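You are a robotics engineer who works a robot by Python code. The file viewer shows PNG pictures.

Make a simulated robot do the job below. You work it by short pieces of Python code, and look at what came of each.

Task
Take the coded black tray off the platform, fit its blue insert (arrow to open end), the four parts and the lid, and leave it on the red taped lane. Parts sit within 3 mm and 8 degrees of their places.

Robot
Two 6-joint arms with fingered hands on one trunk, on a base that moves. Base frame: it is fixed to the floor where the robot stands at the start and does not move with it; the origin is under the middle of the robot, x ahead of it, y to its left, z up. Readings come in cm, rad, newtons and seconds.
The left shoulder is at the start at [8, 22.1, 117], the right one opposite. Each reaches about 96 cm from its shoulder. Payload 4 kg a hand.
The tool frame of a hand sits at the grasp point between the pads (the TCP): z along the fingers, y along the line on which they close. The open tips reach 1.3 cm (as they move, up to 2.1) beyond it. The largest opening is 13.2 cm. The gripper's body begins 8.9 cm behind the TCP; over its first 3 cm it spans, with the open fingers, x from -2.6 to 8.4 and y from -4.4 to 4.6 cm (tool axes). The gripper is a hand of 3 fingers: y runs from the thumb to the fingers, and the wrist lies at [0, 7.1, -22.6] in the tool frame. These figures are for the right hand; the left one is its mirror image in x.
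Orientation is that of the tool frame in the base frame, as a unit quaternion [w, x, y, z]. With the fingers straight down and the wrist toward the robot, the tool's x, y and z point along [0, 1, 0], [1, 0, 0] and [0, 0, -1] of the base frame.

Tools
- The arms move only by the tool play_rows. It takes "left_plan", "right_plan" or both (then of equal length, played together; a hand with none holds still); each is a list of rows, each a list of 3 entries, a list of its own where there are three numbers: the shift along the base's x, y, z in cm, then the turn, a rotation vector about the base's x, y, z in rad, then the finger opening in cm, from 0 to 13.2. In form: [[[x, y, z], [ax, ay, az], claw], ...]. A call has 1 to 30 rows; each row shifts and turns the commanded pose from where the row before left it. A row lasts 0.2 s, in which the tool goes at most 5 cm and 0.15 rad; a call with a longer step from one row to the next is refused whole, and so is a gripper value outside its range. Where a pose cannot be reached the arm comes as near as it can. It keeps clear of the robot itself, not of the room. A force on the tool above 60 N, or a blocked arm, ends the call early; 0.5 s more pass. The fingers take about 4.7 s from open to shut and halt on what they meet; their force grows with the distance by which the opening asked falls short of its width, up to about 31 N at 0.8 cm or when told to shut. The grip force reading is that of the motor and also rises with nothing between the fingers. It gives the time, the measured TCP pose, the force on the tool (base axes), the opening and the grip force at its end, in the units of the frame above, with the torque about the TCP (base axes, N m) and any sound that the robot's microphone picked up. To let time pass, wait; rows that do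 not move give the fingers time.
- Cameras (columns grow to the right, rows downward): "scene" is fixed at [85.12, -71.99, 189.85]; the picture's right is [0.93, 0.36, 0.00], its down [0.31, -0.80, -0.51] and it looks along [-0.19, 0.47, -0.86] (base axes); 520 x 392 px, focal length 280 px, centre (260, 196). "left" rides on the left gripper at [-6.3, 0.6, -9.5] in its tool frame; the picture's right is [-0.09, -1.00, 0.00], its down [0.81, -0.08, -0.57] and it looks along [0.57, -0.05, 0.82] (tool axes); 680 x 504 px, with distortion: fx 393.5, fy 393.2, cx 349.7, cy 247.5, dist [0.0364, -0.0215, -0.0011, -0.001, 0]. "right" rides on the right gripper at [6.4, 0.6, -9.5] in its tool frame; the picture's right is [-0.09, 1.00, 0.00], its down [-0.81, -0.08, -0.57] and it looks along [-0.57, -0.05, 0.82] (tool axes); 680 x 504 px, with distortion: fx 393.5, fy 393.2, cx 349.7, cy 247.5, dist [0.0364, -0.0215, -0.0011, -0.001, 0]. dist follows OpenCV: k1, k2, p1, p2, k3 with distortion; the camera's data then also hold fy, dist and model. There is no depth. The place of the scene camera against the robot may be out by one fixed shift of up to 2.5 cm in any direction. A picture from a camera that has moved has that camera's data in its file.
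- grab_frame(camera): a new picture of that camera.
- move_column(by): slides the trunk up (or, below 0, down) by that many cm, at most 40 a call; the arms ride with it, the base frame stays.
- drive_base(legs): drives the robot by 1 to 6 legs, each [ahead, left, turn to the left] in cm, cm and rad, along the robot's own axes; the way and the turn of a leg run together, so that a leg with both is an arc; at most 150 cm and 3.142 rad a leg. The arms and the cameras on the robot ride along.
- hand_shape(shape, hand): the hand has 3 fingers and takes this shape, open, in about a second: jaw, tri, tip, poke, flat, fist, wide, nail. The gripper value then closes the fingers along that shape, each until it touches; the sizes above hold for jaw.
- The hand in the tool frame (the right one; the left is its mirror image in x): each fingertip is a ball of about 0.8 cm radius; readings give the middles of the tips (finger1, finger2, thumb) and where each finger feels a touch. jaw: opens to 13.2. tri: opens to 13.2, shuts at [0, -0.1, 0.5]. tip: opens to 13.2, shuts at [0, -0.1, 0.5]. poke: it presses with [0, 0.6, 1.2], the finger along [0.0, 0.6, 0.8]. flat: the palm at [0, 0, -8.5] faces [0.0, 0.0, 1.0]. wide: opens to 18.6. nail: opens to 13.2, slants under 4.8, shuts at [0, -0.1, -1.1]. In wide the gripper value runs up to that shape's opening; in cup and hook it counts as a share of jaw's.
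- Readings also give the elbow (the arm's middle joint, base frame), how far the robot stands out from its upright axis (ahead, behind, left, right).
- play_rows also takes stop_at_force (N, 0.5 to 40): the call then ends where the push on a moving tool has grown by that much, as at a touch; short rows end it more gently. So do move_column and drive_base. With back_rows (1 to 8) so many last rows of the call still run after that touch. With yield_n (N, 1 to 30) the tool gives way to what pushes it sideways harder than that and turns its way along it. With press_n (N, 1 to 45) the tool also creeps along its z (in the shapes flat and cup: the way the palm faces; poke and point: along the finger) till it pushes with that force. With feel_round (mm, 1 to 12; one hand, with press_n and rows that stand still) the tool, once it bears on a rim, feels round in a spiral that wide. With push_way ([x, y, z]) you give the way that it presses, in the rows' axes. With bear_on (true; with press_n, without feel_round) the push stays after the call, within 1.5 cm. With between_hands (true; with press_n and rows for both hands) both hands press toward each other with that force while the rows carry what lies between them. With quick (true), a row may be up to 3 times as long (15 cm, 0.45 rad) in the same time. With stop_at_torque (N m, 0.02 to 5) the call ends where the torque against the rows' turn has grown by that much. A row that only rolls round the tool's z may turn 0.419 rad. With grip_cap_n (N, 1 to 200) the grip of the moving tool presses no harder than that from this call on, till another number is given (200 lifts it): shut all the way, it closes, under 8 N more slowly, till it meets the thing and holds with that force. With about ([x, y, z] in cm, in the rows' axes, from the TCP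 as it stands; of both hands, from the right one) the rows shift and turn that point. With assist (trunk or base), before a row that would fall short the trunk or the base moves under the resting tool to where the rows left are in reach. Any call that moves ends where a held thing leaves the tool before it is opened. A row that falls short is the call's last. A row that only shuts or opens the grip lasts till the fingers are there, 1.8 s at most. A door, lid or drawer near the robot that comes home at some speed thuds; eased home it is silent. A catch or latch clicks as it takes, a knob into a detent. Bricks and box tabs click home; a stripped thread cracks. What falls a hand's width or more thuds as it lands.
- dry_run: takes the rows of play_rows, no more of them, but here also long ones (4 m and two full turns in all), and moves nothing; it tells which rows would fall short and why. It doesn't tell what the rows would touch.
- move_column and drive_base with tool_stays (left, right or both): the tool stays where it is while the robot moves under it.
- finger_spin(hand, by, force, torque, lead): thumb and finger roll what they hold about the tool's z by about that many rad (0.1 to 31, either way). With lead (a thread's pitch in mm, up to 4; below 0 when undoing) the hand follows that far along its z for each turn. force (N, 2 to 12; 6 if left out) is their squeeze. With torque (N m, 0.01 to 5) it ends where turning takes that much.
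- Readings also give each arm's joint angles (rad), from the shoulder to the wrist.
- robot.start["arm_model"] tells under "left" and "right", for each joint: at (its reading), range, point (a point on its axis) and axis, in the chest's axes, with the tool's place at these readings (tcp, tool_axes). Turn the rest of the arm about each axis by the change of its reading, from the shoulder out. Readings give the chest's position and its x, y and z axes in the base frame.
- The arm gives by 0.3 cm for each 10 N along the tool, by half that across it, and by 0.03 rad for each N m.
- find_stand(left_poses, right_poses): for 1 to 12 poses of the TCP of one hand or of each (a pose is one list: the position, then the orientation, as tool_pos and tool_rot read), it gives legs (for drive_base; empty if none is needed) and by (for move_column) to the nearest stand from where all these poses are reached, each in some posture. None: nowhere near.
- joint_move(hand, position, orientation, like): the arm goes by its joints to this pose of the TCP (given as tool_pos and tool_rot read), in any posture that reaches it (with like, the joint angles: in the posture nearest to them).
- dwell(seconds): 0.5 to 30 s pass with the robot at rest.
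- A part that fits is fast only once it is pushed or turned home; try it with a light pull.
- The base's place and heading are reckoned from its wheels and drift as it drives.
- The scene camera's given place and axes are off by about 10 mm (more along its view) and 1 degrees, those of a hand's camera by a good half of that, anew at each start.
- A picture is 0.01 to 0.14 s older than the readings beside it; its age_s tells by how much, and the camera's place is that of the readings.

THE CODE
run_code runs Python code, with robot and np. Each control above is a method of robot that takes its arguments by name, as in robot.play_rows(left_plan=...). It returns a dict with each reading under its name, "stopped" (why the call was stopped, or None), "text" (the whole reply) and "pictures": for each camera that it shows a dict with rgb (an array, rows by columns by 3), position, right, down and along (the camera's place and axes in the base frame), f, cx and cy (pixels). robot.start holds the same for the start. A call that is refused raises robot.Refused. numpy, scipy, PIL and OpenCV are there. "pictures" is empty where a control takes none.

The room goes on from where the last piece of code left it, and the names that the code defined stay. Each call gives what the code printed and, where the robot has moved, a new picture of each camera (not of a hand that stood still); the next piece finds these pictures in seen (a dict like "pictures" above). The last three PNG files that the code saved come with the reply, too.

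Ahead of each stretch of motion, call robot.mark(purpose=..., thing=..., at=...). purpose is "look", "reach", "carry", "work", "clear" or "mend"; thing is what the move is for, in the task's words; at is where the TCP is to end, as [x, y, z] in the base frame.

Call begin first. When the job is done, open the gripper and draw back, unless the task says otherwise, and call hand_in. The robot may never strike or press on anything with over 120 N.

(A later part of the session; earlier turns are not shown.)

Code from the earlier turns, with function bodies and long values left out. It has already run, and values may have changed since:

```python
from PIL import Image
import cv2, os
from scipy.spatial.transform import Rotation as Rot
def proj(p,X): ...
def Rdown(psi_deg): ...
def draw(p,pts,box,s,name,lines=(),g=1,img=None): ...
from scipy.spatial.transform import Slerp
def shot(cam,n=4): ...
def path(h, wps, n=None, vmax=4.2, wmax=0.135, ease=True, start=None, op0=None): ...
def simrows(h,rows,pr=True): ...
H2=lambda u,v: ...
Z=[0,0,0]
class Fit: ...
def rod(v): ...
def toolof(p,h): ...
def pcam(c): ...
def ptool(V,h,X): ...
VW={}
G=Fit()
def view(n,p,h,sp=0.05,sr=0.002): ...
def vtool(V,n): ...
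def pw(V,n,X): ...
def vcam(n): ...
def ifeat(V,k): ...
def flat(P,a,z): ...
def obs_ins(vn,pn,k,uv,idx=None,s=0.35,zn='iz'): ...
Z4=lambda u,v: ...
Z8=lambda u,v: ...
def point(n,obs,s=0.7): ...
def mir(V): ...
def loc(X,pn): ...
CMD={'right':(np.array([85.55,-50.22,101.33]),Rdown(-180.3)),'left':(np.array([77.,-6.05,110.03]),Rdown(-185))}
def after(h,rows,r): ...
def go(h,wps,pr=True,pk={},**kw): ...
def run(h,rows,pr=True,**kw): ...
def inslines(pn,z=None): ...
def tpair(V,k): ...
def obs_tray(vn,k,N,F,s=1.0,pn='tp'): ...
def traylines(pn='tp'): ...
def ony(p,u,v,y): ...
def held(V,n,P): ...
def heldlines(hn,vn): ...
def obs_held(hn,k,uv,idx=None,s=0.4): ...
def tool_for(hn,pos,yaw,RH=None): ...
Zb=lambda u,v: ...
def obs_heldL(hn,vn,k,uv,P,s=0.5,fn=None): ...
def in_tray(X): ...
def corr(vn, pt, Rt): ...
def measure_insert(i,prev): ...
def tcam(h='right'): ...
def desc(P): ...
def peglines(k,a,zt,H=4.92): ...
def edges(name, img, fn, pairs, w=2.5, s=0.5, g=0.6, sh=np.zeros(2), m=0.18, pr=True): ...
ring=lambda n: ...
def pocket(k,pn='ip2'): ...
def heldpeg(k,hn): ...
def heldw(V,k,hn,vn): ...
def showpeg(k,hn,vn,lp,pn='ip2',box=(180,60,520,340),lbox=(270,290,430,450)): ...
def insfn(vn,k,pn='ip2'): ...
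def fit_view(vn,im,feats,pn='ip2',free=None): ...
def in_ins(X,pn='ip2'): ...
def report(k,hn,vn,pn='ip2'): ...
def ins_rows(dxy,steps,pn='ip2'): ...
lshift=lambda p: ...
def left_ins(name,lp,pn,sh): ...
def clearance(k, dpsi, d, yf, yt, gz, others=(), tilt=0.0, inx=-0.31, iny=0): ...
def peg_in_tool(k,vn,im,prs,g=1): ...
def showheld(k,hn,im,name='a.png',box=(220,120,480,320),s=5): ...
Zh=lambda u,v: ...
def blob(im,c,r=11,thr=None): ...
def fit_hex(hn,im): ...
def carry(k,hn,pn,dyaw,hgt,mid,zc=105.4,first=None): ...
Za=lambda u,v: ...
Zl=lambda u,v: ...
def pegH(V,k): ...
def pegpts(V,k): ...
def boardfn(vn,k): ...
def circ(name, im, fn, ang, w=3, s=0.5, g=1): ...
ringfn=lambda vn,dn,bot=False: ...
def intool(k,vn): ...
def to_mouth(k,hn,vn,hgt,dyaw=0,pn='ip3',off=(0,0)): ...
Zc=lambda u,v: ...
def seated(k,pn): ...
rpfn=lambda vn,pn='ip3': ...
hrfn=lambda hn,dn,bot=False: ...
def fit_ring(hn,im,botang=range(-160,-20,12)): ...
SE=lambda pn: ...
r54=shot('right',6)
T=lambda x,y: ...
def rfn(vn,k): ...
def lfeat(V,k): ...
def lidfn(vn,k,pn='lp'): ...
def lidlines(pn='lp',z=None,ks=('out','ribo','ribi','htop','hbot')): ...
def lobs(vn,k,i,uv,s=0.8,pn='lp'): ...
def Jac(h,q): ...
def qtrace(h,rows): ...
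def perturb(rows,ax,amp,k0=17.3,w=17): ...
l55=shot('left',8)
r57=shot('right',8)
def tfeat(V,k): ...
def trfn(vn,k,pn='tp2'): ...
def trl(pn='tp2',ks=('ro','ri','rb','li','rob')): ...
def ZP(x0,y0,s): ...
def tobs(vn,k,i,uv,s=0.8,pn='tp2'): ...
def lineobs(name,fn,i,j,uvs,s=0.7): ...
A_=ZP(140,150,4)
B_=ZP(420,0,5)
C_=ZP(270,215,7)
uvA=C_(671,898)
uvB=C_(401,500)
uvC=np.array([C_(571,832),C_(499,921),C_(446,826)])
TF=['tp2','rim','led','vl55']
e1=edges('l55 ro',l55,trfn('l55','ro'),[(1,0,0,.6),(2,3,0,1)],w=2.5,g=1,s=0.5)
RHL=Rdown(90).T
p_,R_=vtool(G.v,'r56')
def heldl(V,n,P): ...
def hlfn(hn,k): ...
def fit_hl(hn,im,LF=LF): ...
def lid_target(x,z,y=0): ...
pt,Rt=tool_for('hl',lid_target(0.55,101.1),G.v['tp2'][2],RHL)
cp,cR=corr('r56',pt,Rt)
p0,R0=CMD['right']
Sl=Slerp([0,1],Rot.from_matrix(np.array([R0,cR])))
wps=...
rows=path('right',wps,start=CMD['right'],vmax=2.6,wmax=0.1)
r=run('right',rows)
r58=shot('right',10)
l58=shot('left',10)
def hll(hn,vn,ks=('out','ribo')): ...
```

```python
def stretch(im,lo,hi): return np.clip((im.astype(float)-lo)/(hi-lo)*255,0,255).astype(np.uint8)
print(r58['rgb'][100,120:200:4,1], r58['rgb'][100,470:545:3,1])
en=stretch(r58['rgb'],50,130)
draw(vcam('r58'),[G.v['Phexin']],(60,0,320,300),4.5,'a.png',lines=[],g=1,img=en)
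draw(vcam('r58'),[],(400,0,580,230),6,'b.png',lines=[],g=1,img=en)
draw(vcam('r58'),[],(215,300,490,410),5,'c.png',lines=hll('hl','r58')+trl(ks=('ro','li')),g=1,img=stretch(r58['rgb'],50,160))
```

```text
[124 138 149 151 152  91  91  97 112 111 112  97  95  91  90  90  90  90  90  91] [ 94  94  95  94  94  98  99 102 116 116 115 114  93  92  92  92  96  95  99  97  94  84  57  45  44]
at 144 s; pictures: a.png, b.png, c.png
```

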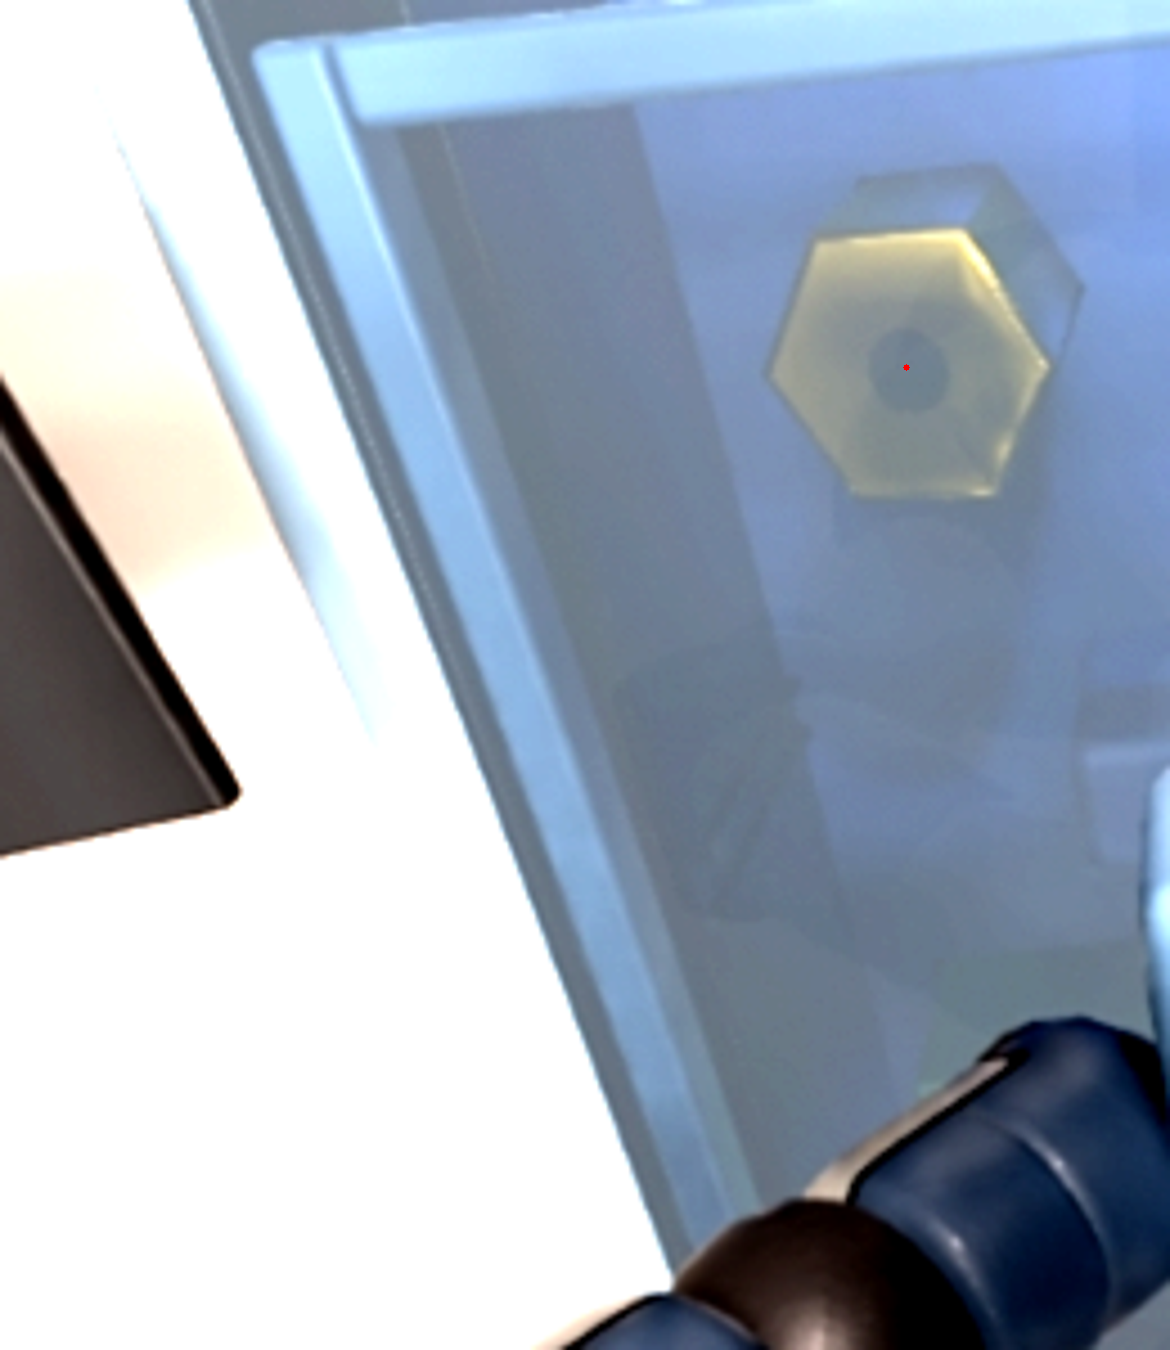

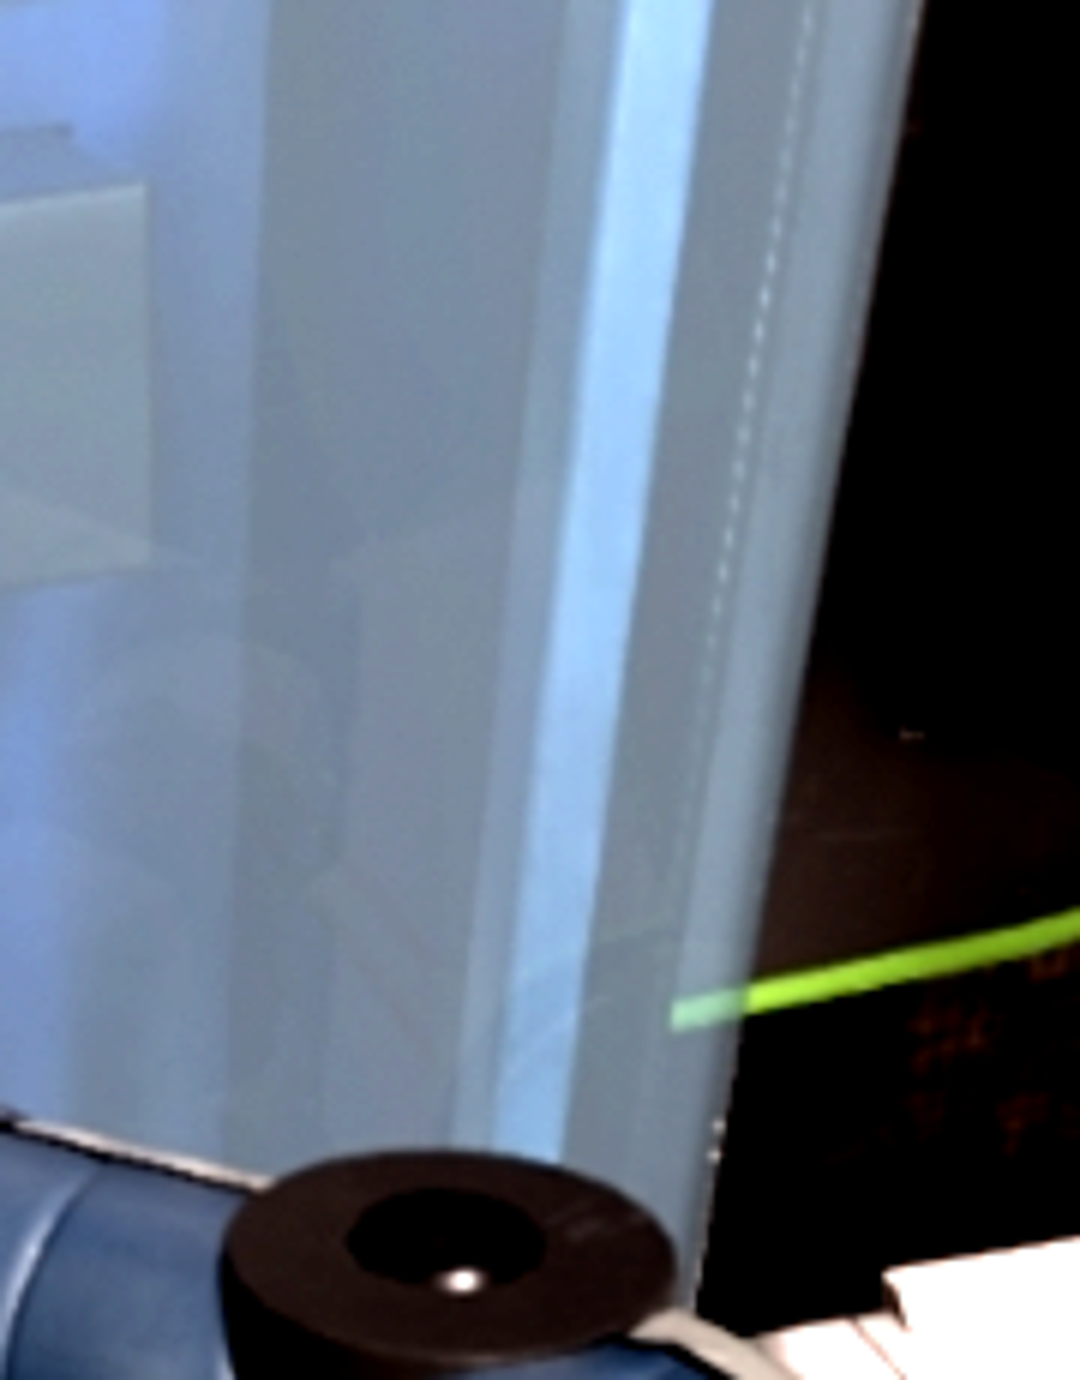

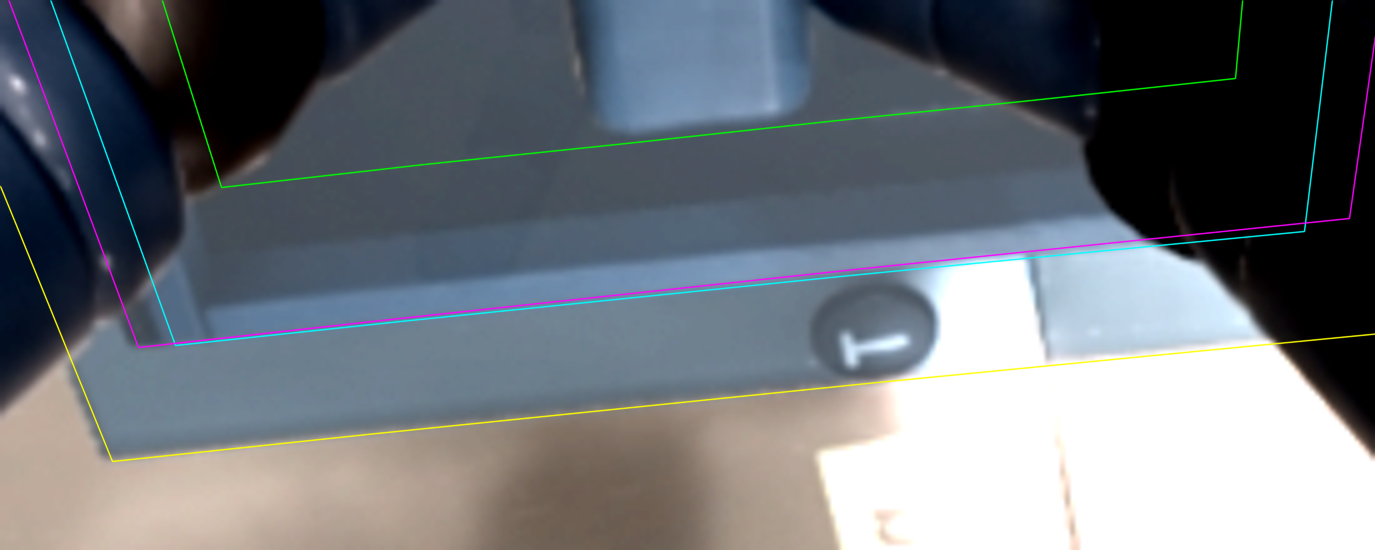

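```python
A_=ZP(60,0,4.5); B_=ZP(400,0,6); C_=ZP(215,300,5)
G.var('hl2',G.v['hl'].copy(),[.1,.1,.08,.02,.02,.02])
LF2={'out':[(0,1,.42,.92),(3,2,.55,.9),(0,3,0.02,.45),(0,3,.6,.88),(0,1,0.0,.1)],'ribo':[(0,1,.4,1),(3,2,.6,.95),(1,2,0.05,.25)]}
fit_hl('hl2',r58,LF2)
uv58=A_(908,370); G.add('r58 hex',lambda V:(pw(V,'r58',V['Phexin'])[0]-uv58)/1.0)
tobs('r58','ro',2,C_(131,347),0.7)
lineobs('r58 roN',trfn('r58','ro'),0,1,[B_(671,1015),B_(748,550),B_(815,100)],0.7)
e1=edges('r58 ro',r58,trfn('r58','ro'),[(2,3,.35,.92)],w=3,g=1,s=0.4)
# left camera
def lidw(V,hn,vn,k): p,R=vtool(V,vn); return heldl(V,hn,lfeat(V,k))@R.T+p
G.var('vl58',G.v['vl55']*0,[.2]*3+[.01]*3)
pl,Rl=vtool(G.v,'l55'); G.v['vl58']=np.r_[pl-vtool(G.v,'l58')[0],Rot.from_matrix(Rl@vtool(G.v,'l58')[1].T).as_rotvec()]
G.prior['vl58']=(G.v['vl58'].copy(),np.array([.02]*3+[.001]*3))
import scipy.ndimage as ndi
def pshift(a,b,box):
    x0,y0,x1,y1=box; A=cv2.cvtColor(a['rgb'],cv2.COLOR_RGB2GRAY)[y0:y1,x0:x1].astype(np.float32); B=cv2.cvtColor(b['rgb'],cv2.COLOR_RGB2GRAY)[y0:y1,x0:x1].astype(np.float32)
    W=np.eye(2,3,dtype=np.float32); cc,W=cv2.findTransformECC(A,B,W,cv2.MOTION_TRANSLATION,(3,100,1e-6),None,1); return W[:,2].round(2),round(cc,3)
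print('left shift',pshift(l55,l58,(280,215,430,258)),pshift(l55,l58,(310,20,380,180)))
def lfn(vl,hn,vn,k): return lambda V:pw(V,vl,lidw(V,hn,vn,k))
e2=edges('l58 lid',l58,lfn('l58','hl2','r58','out'),[(0,1,.02,.75),(1,2,.15,.7),(3,2,.02,.4)],w=3,g=1,s=0.6)
FF=['hl2','vr58','tp2','rim','led','vl55','ldim','lrib']
G.add('l58=l55',lambda V:np.r_[(vtool(V,'l58')[0]-vtool(V,'l55')[0])/0.01,(vtool(V,'l58')[1]-vtool(V,'l55')[1]).ravel()/0.0005]); G.prior['vl58']=(G.v['vl58'].copy(),np.array([1]*3+[.1]*3))
G.solve(FF+['vl58','lp','lz','vr55','vr56']); G.show(*FF); print(e1(G.v),e2(G.v))
def lid_in_tray(hn,vn,pn='tp2'):
    W=lidw(G.v,hn,vn,'out'); Lc=(W-np.r_[G.v[pn][:2],0])@rod([0,0,G.v[pn][2]]); print('lid corners in tray\n',Lc.round(3),'centre',Lc.mean(0).round(3),'yaw',np.degrees(np.arctan2(*(Lc[0]-Lc[1])[1::-1])).round(2)); return Lc
lid_in_tray('hl2','r58')
```

```text
rms 0.73 ; worst: [('hl2 lout', 2.6)]
hl2 [-0.0711, -0.0604, 1.5067, 0.0446, 0.0021, -0.0092] sd [0.01, 0.011, 0.007, 0.004, 0.001, 0.002]
[array([ 0.2, -0.1, -0.7, -0.1,  0.3, -0.4, -0. ,  0.3, -1.4,  2.6]), array([-0.2, -0.2,  0. ,  0.9, -0.6,  0.5])]
left shift (array([0.11, 0.79], dtype=float32), 0.995) (array([-0.17,  0.66], dtype=float32), 0.718)
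rms 0.62 ; worst: [('hl lout', 4.3)]
hl2 [-0.069, -0.0561, 1.5055, 0.0447, 0.0022, -0.0101] sd [0.013, 0.011, 0.01, 0.004, 0.002, 0.002]
vr58 [-0.025, -0.0469, -0.0466, 0.0041, -0.0047, 0.004] sd [0.033, 0.039, 0.033, 0.004, 0.005, 0.003]
tp2 [76.9061, -27.427, 1.4562] sd [0.019, 0.077, 0.002]
rim [8.1933, -6.8461, 5.5174, 99.4112, 0.1866] sd [0.077, 0.15, 0.02, 0.044, 0.03]
led [7.1229, -6.6806, 4.6476, 98.5772] sd [0.081, 0.094, 0.024, 0.054]
vl55 [-0.0466, -0.1443, -0.1136, 0.0028, 0.0066, -0.0014] sd [0.118, 0.115, 0.122, 0.004, 0.006, 0.004]
ldim [14.4599, 10.5455] sd [0.021, 0.008]
lrib [12.333, 9.0767, 0.3292, -0.2148, -0.0115] sd [0.02, 0.018, 0.006, 0.022, 0.01]
[ 0.144 -0.579] [-1.132 -0.445 -0.789 -0.684  1.132  1.392]
lid corners in tray
 [[  7.611  -5.293 100.998]
 [ -6.848  -5.427 100.962]
 [ -6.946   5.118 101.022]
 [  7.513   5.251 101.057]] centre [  0.332  -0.088 101.01 ] yaw 0.53
at 144 s; pictures: none, as the robot has not moved
```

```python
G.terms=[t for t in G.terms if t[0] not in('l58=l55','hl lout')]
def tie_left(vn,im,ref='l55',refim=l55,box=(280,215,430,258)):
    sh,cc=pshift(refim,im,box); X=flat(np.array([[8,5,98],[8,-5,98],[-7,5,98],[-7,-5,98],[7,0,92]]),G.v['tp2'],0)
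    G.add(vn+' tie',lambda V:np.r_[(pw(V,vn,X)-pw(V,ref,X)-sh).ravel()/0.2,(vtool(V,vn)[0]-vtool(V,ref)[0])/0.1]); return sh,cc
print(tie_left('l58',l58))
G.solve(FF+['vl58','lp','lz','vr55','vr56']); G.show(*FF); print(e1(G.v),e2(G.v)); lid_in_tray('hl2','r58')
pt,Rt=tool_for('hl2',lid_target(0.55,99.95),G.v['tp2'][2],RHL); cp,cR=corr('r58',pt,Rt); print(cp-CMD['right'][0],Rot.from_matrix(cR@CMD['right'][1].T).as_rotvec())
```

```text
(array([0.11, 0.79], dtype=float32), 0.995)
rms 0.55 ; worst: []
hl2 [-0.0693, -0.0555, 1.5041, 0.0446, 0.002, -0.0102] sd [0.013, 0.011, 0.012, 0.004, 0.002, 0.002]
vr58 [-0.0254, -0.0394, -0.0619, 0.0045, -0.0048, 0.0044] sd [0.033, 0.039, 0.033, 0.004, 0.005, 0.003]
tp2 [76.9053, -27.4263, 1.4565] sd [0.019, 0.077, 0.002]
rim [8.1957, -6.8511, 5.5157, 99.403, 0.1864] sd [0.077, 0.15, 0.02, 0.044, 0.03]
led [7.1238, -6.6827, 4.6468, 98.5768] sd [0.081, 0.094, 0.024, 0.053]
vl55 [-0.0316, -0.1016, -0.1154, 0.0012, 0.0074, -0.0014] sd [0.118, 0.113, 0.121, 0.004, 0.006, 0.004]
ldim [14.4535, 10.5429] sd [0.035, 0.013]
lrib [12.3311, 9.076, 0.3294, -0.2146, -0.013] sd [0.023, 0.018, 0.006, 0.023, 0.011]
[ 0.26  -0.456] [-0.917 -0.193 -0.264 -0.185  1.211  1.509]
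lid corners in tray
 [[  7.617  -5.289 100.987]
 [ -6.836  -5.427 100.945]
 [ -6.937   5.115 101.005]
 [  7.516   5.253 101.047]] centre [  0.34   -0.087 100.996] yaw 0.55
[-0.071  0.224 -1.046] [-0.004 -0.005 -0.01 ]
at 144 s; pictures: none, as the robot has not moved
```

```python
d=cp-CMD['right'][0]; w_=Rot.from_matrix(cR@CMD['right'][1].T).as_rotvec()
rows=[[[d[0]*a,d[1]*a,d[2]*b],(w_*a).tolist(),0.0] for a,b in [(.6,.25),(.4,.3),(0,.25),(0,.2)]]
r=run('right',rows,stop_at_force=2.5)
r59=shot('right',10); l59=shot('left',10); view('r59',r59,'right',0.15,0.005); view('l59',l59,'left',1,0.1)
G.var('hl3',G.v['hl2'].copy(),[.1,.1,.08,.02,.02,.02]); 
draw(vcam('r59'),[],(0,0,680,504),2,'a.png',lines=[],g=1,img=stretch(r59['rgb'],30,190))
draw(vcam('l58'),[],(260,215,460,440),6,'b.png',lines=[],g=0.55,img=l59['rgb'])
```

```text
t 145.7 stopped None chest [39.77, -11.28, 156.54]
  right [77.21, -26.8, 101.54] psi 172.2 z [-0.045  0.006 -0.999] F [-0.1, 0.3, -0.4] M [0.03, -0.01, 0.01] open 1.48 gf 13.0 q [-0.305, -0.36, 0.0, 2.169, -0.283, -1.218, -2.683]
  cmd [ 77.174 -26.954 101.622] meas-cmd [ 0.036  0.154 -0.082] [-0.002 -0.    -0.004] touch [[1.11, 0.7, 0.38], [-1.19, 0.71, 0.42], [-0.01, -0.63, 0.27]] []
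at 146 s; pictures: scene, right, a.png, b.png
```

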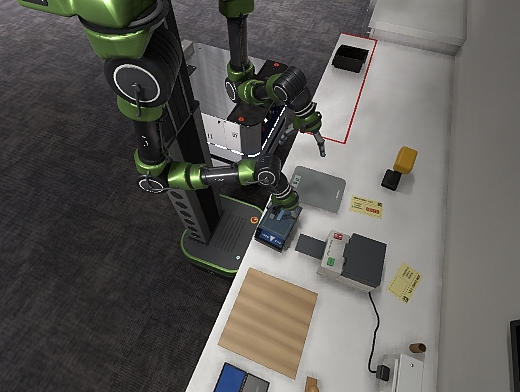

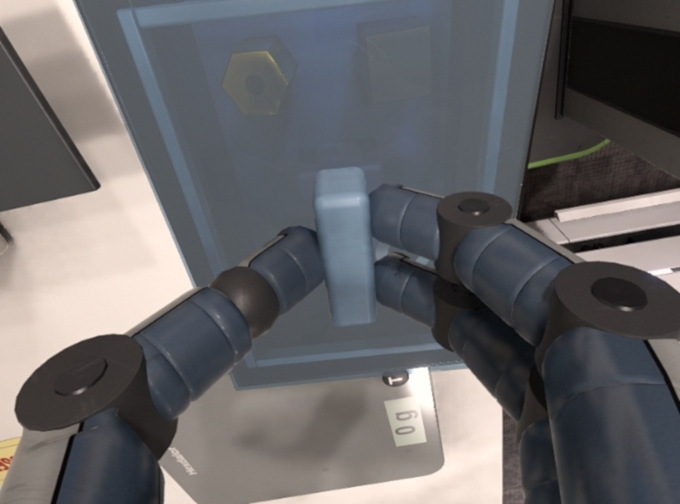

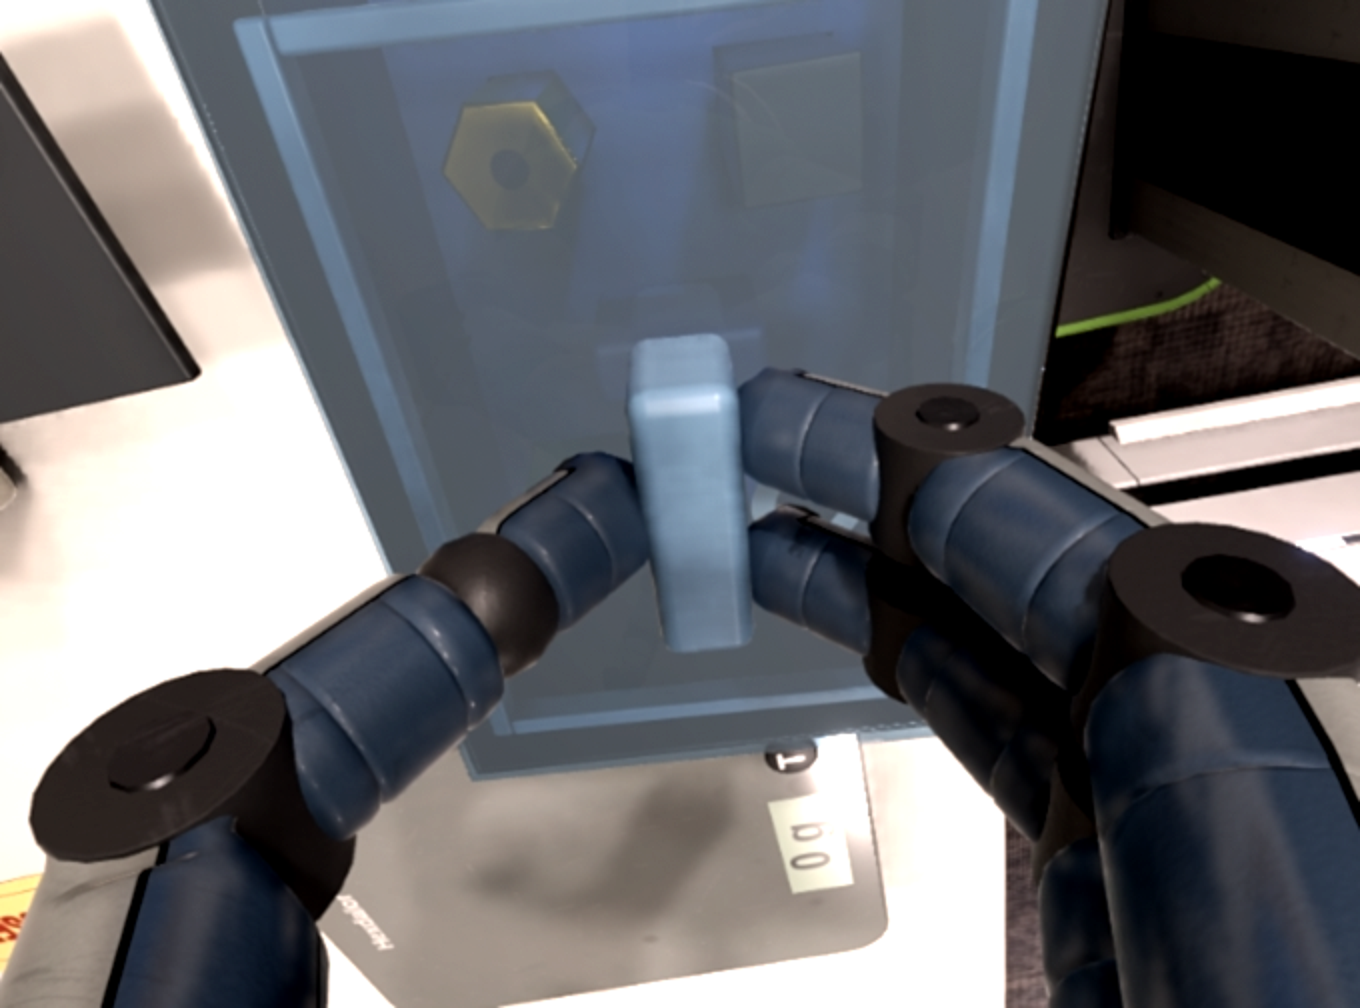

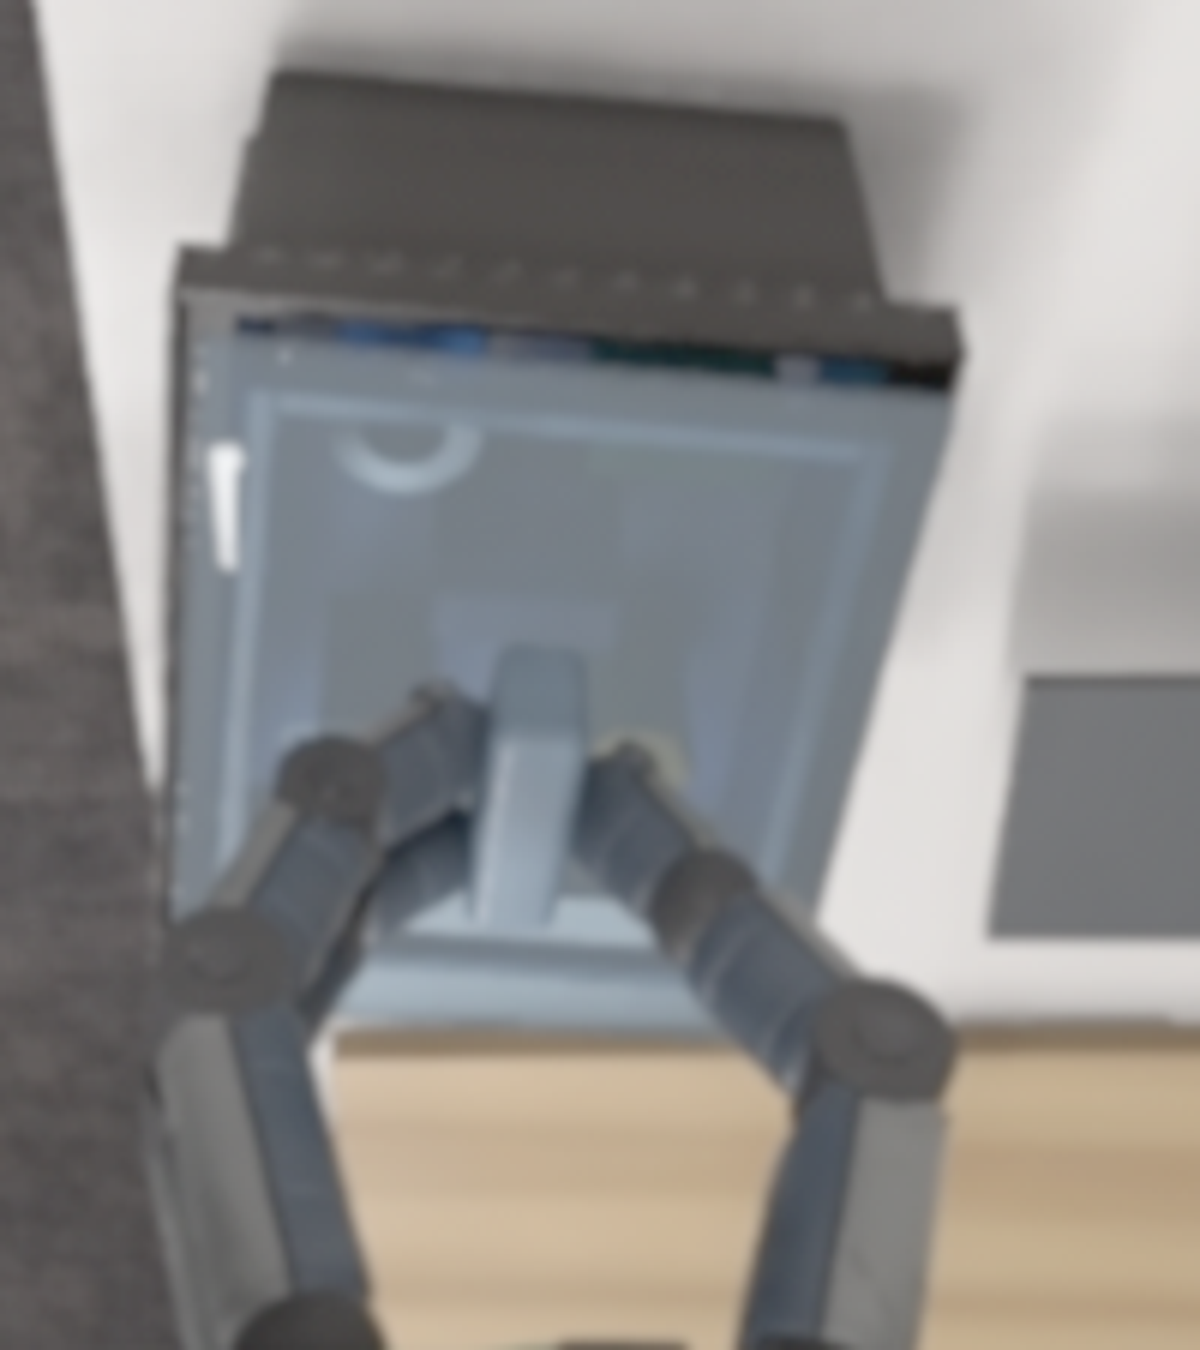

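```python
print('in-hand shift',pshift(r58,r59,(305,160,380,215)),pshift(r58,r59,(112,5,150,40)))
uv59=H2(509.5,169.5); G.add('r59 hex',lambda V:(pw(V,'r59',V['Phexin'])[0]-uv59)/1.0)
# predicted from the commanded step
p58,R58=vtool(G.v,'r58'); pp=p58+d; Rp=rod(w_)@R58
G.v['vr59']=np.r_[pp-VW['r59'][1],Rot.from_matrix(Rp@VW['r59'][2].T).as_rotvec()]; G.prior['vr59']=(G.v['vr59'].copy(),np.array([.04]*3+[.003]*3))
print(pw(G.v,'r59',G.v['Phexin'])-uv59, pw(G.v,'r58',G.v['Phexin'])-uv58)
def strip(im,cam,P0,P1,N,half=0.7,n=60,z=None):
    # rectified strip along an edge: rows = across (outward), cols = along
    s=np.linspace(-half,half,141); t=np.linspace(0,1,n*6)
    X=(P0[None,None]+t[None,:,None]*(P1-P0)[None,None]+s[:,None,None]*np.array(N)[None,None]); uv=proj(cam,X.reshape(-1,3)).reshape(len(s),len(t),2).astype(np.float32)
    return cv2.remap(im,uv[...,0],uv[...,1],cv2.INTER_CUBIC)
Rt_=rod([0,0,G.v['tp2'][2]]); ro=flat(tfeat(G.v,'ro'),G.v['tp2'],0); outs=[]
for vn,im in (('r58',r58),('r59',r59)):
    cm=vcam(vn)
    a=stretch(strip(im['rgb'],cm,ro[3],ro[2],Rt_@[0,-1,0]),40,220); b=stretch(strip(im['rgb'],cm,ro[0],ro[1],Rt_@[0,1,0]),20,120); c_=stretch(strip(im['rgb'],cm,ro[2],ro[1],Rt_@[1,0,0]),40,220)
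    o=np.vstack([a,b,c_]); o=cv2.resize(o,None,fx=1.8,fy=3,interpolation=cv2.INTER_CUBIC)
    for k in range(3):
        for j in range(-6,7): y=int((k*141+70.5+j*10)*3); cv2.line(o,(0,y),(25 if j else 640,y),(255,0,0),1)
    outs.append(o)
Image.fromarray(np.hstack(outs)).save('a.png')
cm=vcam('r59'); W=lidw(G.v,'hl2','r59','out'); o=cm['position']; Wp=o+(W-o)*((G.v['rim'][3]-o[2])/(W[:,2]-o[2]))[:,None]; print((Wp-np.r_[G.v['tp2'][:2],0])@Rt_, G.v['rim'])
```

```text
in-hand shift (array([-0.18,  0.27], dtype=float32), 0.978) (array([ 0.15, -0.26], dtype=float32), 0.8)
[[-2.239 -1.384]] [[-0.036 -0.112]]
[[ 8.493 -5.563 99.403]
 [-6.723 -5.563 99.403]
 [-6.723  5.536 99.403]
 [ 8.493  5.536 99.403]] [ 8.196 -6.851  5.516 99.403  0.186]
at 146 s; pictures: a.png
```

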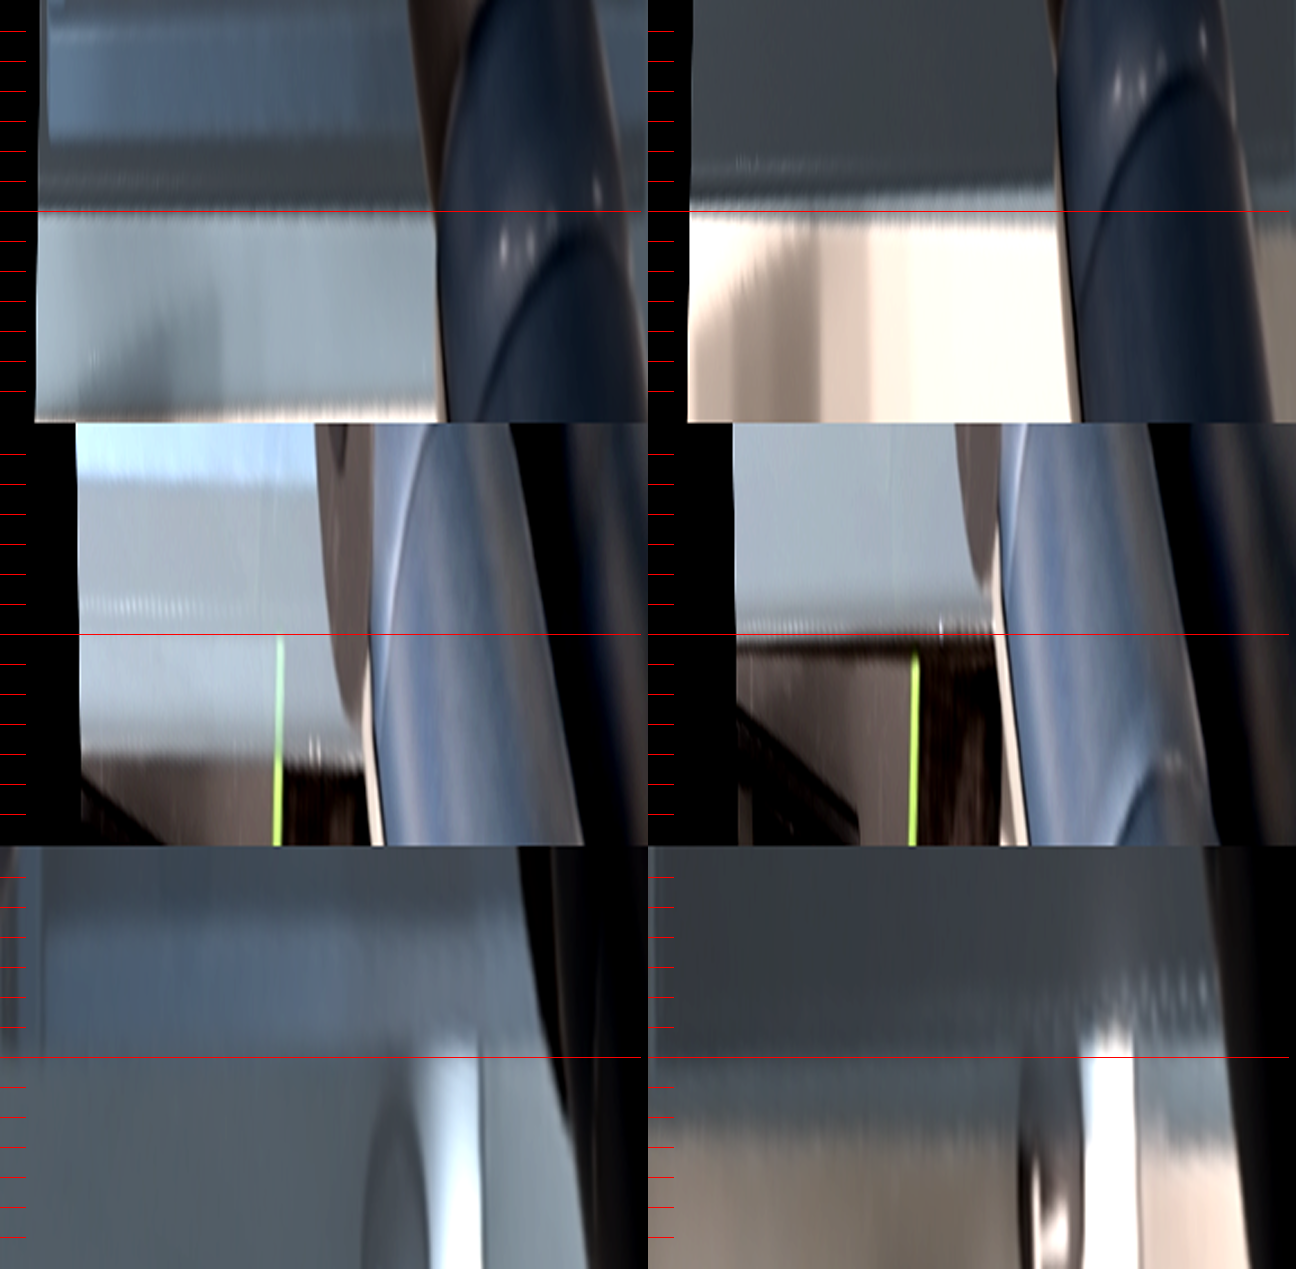

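```python
d=Rt_@np.array([0.0,0.095,0])+[0,0,-0.2]; w_=np.array([0,0,0.008])
rows=[[[d[0]*a,d[1]*a,d[2]*b],(w_*a).tolist(),0.0] for a,b in [(.7,.5),(.3,.5)]]
r=run('right',rows,stop_at_force=2.5)
def look_lid(n,prev,d,w_):
    ri=shot('right',10); li=shot('left',10); vn='r%d'%n; view(vn,ri,'right',0.15,0.005); view('l%d'%n,li,'left',1,0.1)
    p,R=vtool(G.v,prev); pp=p+d; Rp=rod(w_)@R
    G.v['v'+vn]=np.r_[pp-VW[vn][1],Rot.from_matrix(Rp@VW[vn][2].T).as_rotvec()]; G.prior['v'+vn]=(G.v['v'+vn].copy(),np.array([.07]*3+[.005]*3))
    outs=[]
    for v_ in (prev,vn):
        cm=vcam(v_); im=VW[v_][3]
        a=stretch(strip(im['rgb'],cm,ro[3],ro[2],Rt_@[0,-1,0]),20,200); b=stretch(strip(im['rgb'],cm,ro[0],ro[1],Rt_@[0,1,0]),10,120); c_=stretch(strip(im['rgb'],cm,ro[2],ro[1],Rt_@[1,0,0]),20,200)
        o=np.vstack([a,b,c_]); o=cv2.resize(o,None,fx=1.8,fy=3,interpolation=cv2.INTER_CUBIC)
        for k in range(3):
            for j in range(-6,7): y=int((k*141+70.5+j*10)*3); cv2.line(o,(0,y),(25 if j else 640,y),(255,0,0),1)
        outs.append(o)
    Image.fromarray(np.hstack(outs)).save('a.png')
    draw(vcam('l58'),[],(260,215,460,440),5,'b.png',lines=[],g=0.55,img=li['rgb'])
    print('in-hand shift',pshift(r58,ri,(305,160,380,215)),pshift(r59,ri,(112,5,150,40)),pshift(r59,ri,(480,0,530,60)))
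    return ri,li
G.prior['vr59']=(G.v['vr59'].copy(),np.array([.08]*3+[.004,.004,.008]))
def strip_obs(vn,side,tv,s=0.015):
    # tray's outer edge seen at (t, offset) in the strip of view vn
    i,j,N={'F':(3,2,[0,-1,0]),'N':(0,1,[0,1,0]),'B':(2,1,[1,0,0])}[side]
    uvs=[proj(vcam(vn),ro[i]+t*(ro[j]-ro[i])+v*(Rt_@N))[0] for t,v in tv]; return lineobs(f'{vn} strip{side}',trfn(vn,'ro'),i,j,uvs,0.5)
strip_obs('r59','F',[(.1,-.04),(.62,-.08)]); strip_obs('r59','N',[(.15,.065),(.5,.09)]); strip_obs('r59','B',[(.05,.02),(.8,-.07)])
G.solve(['vr59']); lid_in_tray('hl2','r59')
r60,l60=look_lid(60,'r59',d,w_)
```

```text
t 146.5 stopped None chest [39.77, -11.28, 156.54]
  right [77.02, -26.82, 101.51] psi 172.8 z [-0.044  0.004 -0.999] F [-0.4, 0.4, -1.1] M [0.02, -0.01, -0.02] open 1.48 gf 13.3 q [-0.305, -0.363, 0.0, 2.169, -0.278, -1.211, -2.69]
  cmd [ 77.08  -26.944 101.422] meas-cmd [-0.06   0.124  0.088] [-0.003 -0.002 -0.002] touch [[1.1, 0.74, 0.31], [-1.27, 0.68, 0.36], [0.06, -0.6, 0.28]] []
rms 0.64 ; worst: []
lid corners in tray
 [[  7.723  -5.398  99.979]
 [ -6.73   -5.324  99.897]
 [ -6.677   5.219  99.917]
 [  7.776   5.145 100.   ]] centre [ 0.523 -0.09  99.948] yaw -0.29
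in-hand shift (array([-0.17,  0.35], dtype=float32), 0.973) (array([ 0.02, -0.01], dtype=float32), 0.997) (array([0.01, 0.17], dtype=float32), 0.978)
at 146 s; pictures: scene, a.png, b.png
```

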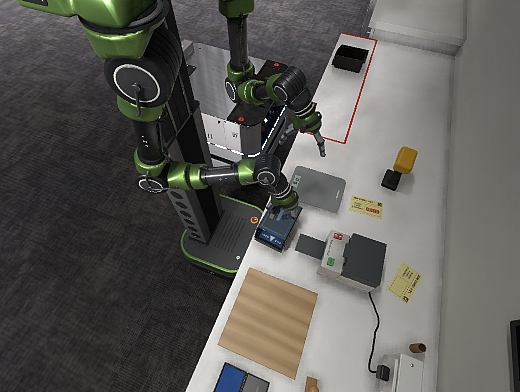

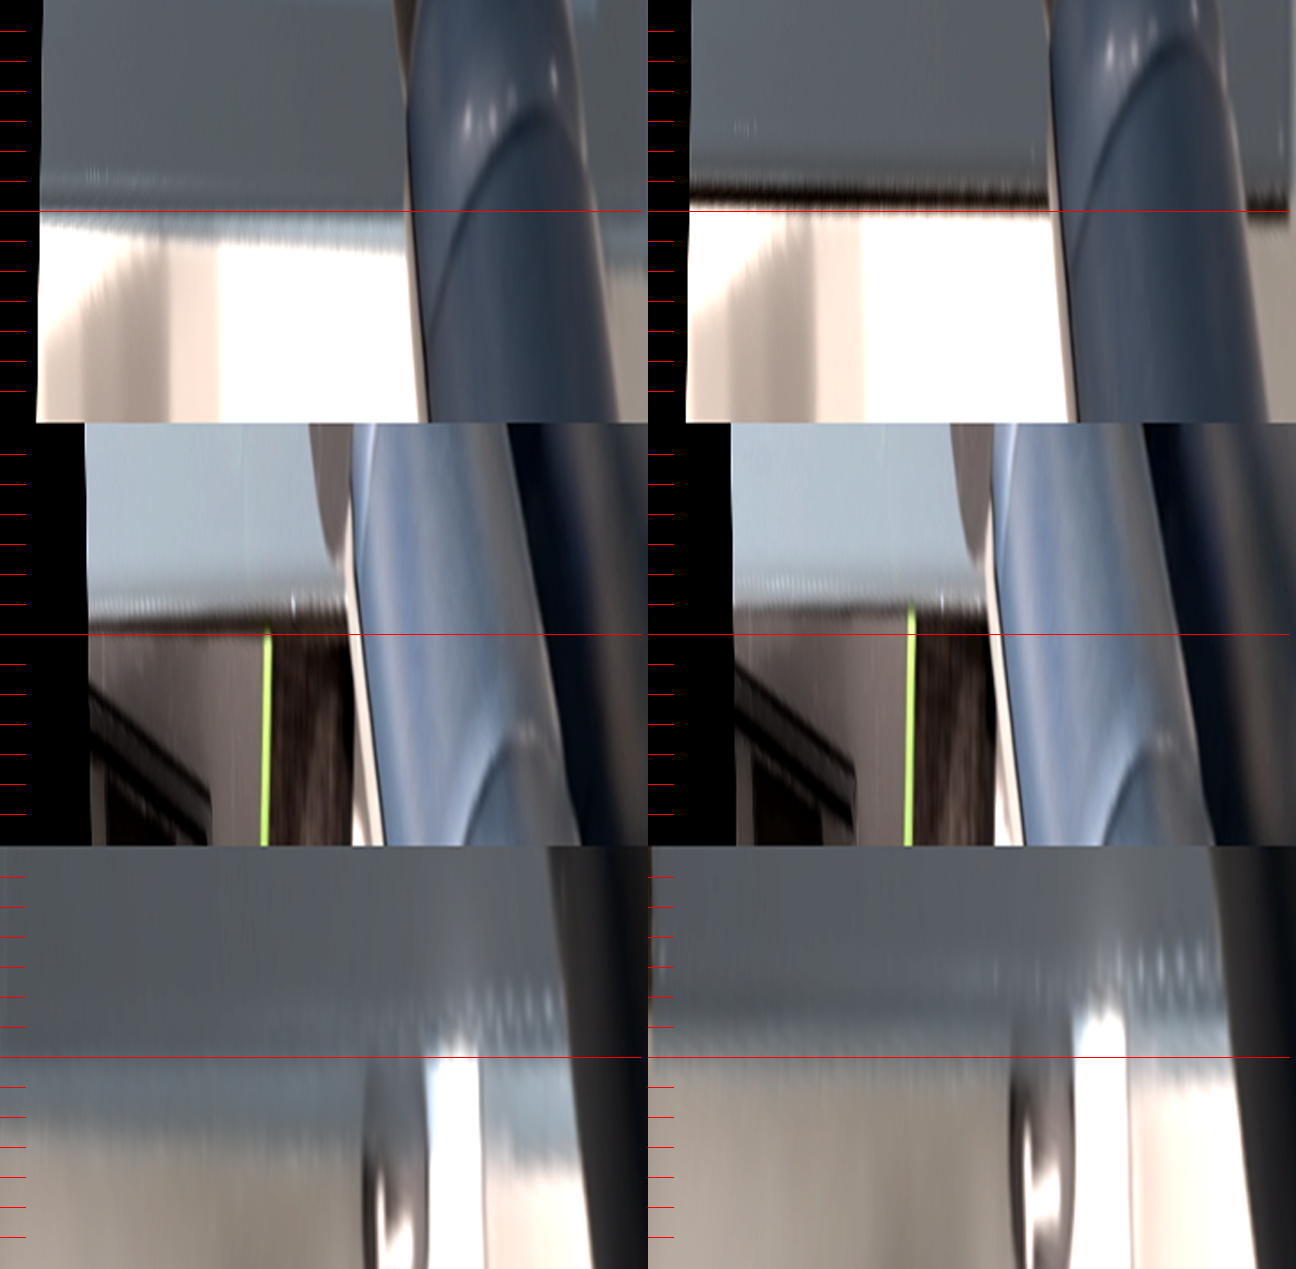

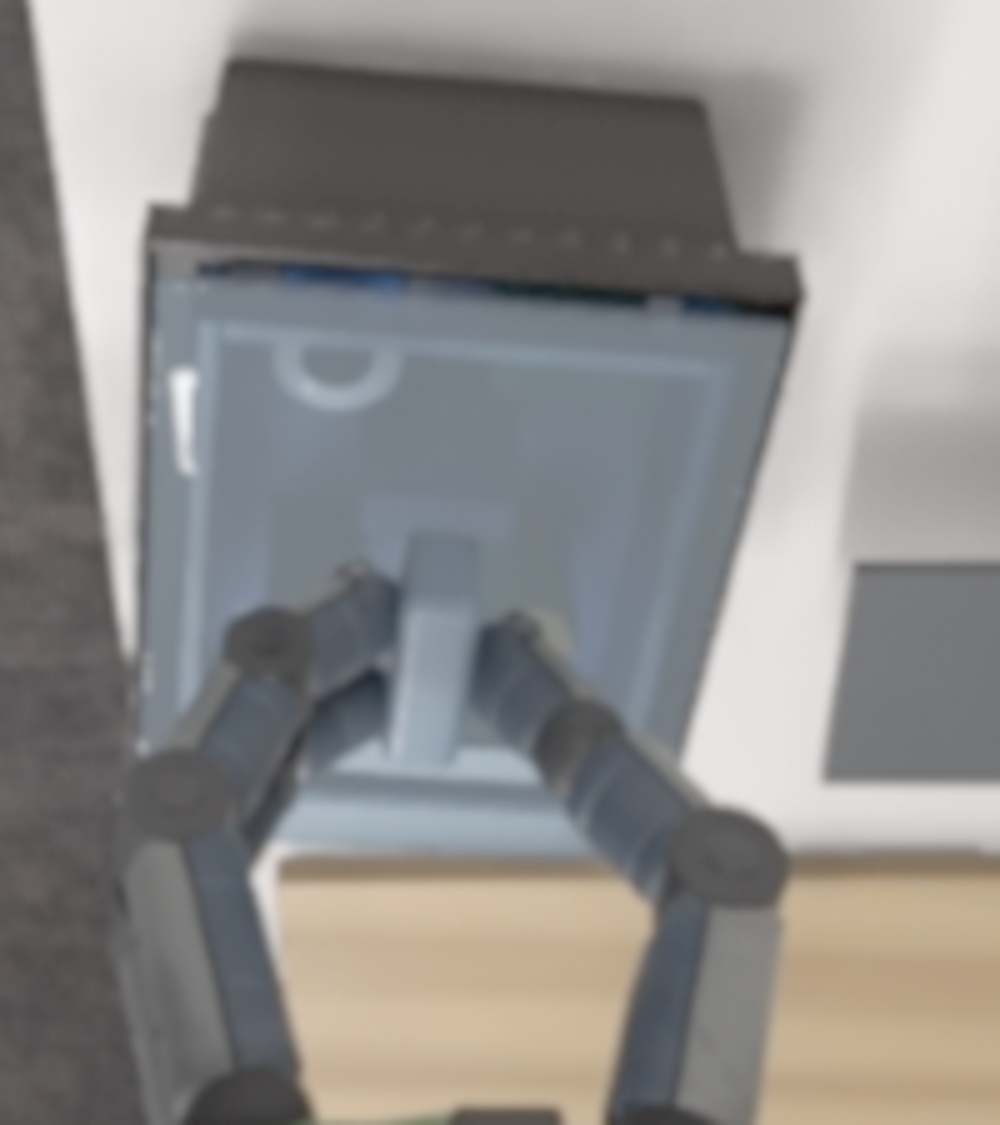

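```python
pb=CMD['right'][0].copy(); dl=Rt_@np.array([0.02,-0.02,0])
rows=[[[dl[0],dl[1],-0.12],Z,0.0]]+[[[0,0,-0.14],Z,0.0]]*10
r=run('right',rows,stop_at_force=3.0); print(r['text'][-500:])
r61,l61=look_lid(61,'r60',CMD['right'][0]-pb,np.zeros(3))
```

```text
t 149.3 stopped stopped in row 11 (right hand): the force on the tool changed by as much as was asked; the commanded pose now lies on the row's line, as far along as the tool got chest [39.77, -11.27, 156.53]
  right [76.96, -26.82, 100.37] psi 172.8 z [-0.044  0.004 -0.999] F [0.7, 0.8, -0.2] M [-0.03, -0.01, -0.01] open 1.48 gf 13.4 q [-0.304, -0.367, 0.0, 2.138, -0.279, -1.178, -2.683]
  cmd [ 77.102 -26.926 100.37 ] meas-cmd [-0.142  0.106  0.   ] [-0.003 -0.002 -0.002] touch [[1.21, 0.77, 0.45], [-1.22, 0.65, 0.34], [-0.02, -0.71, 0.31]] []
[38.26, -36.43, 120.01]
right joints allow a turn about the tool's z of: [1.222, -0.175]
trunk travel left (down, up): [-81.7, 2.3]
robot x, y, heading: [39.52, -11.06, 0.002]
stands out: [46.0, 29.0, 32.1, 31.4]
chest position: [39.77, -11.27, 156.53]
chest axes: [[1.0, 0.0014, -0.0011], [-0.0014, 1.0, 0.0001], [0.0011, -0.0001, 1.0]]
stopped in row 11 (right hand): the force on the tool changed by as much as was asked; the commanded pose now lies on the row's line, as far along as the tool got
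in-hand shift (array([-0.2 ,  0.83], dtype=float32), 0.973) (array([-0.15,  0.96], dtype=float32), 0.974) (array([-1.05, -2.09], dtype=float32), 0.977)
at 149 s; pictures: scene, right, a.png, b.png
```

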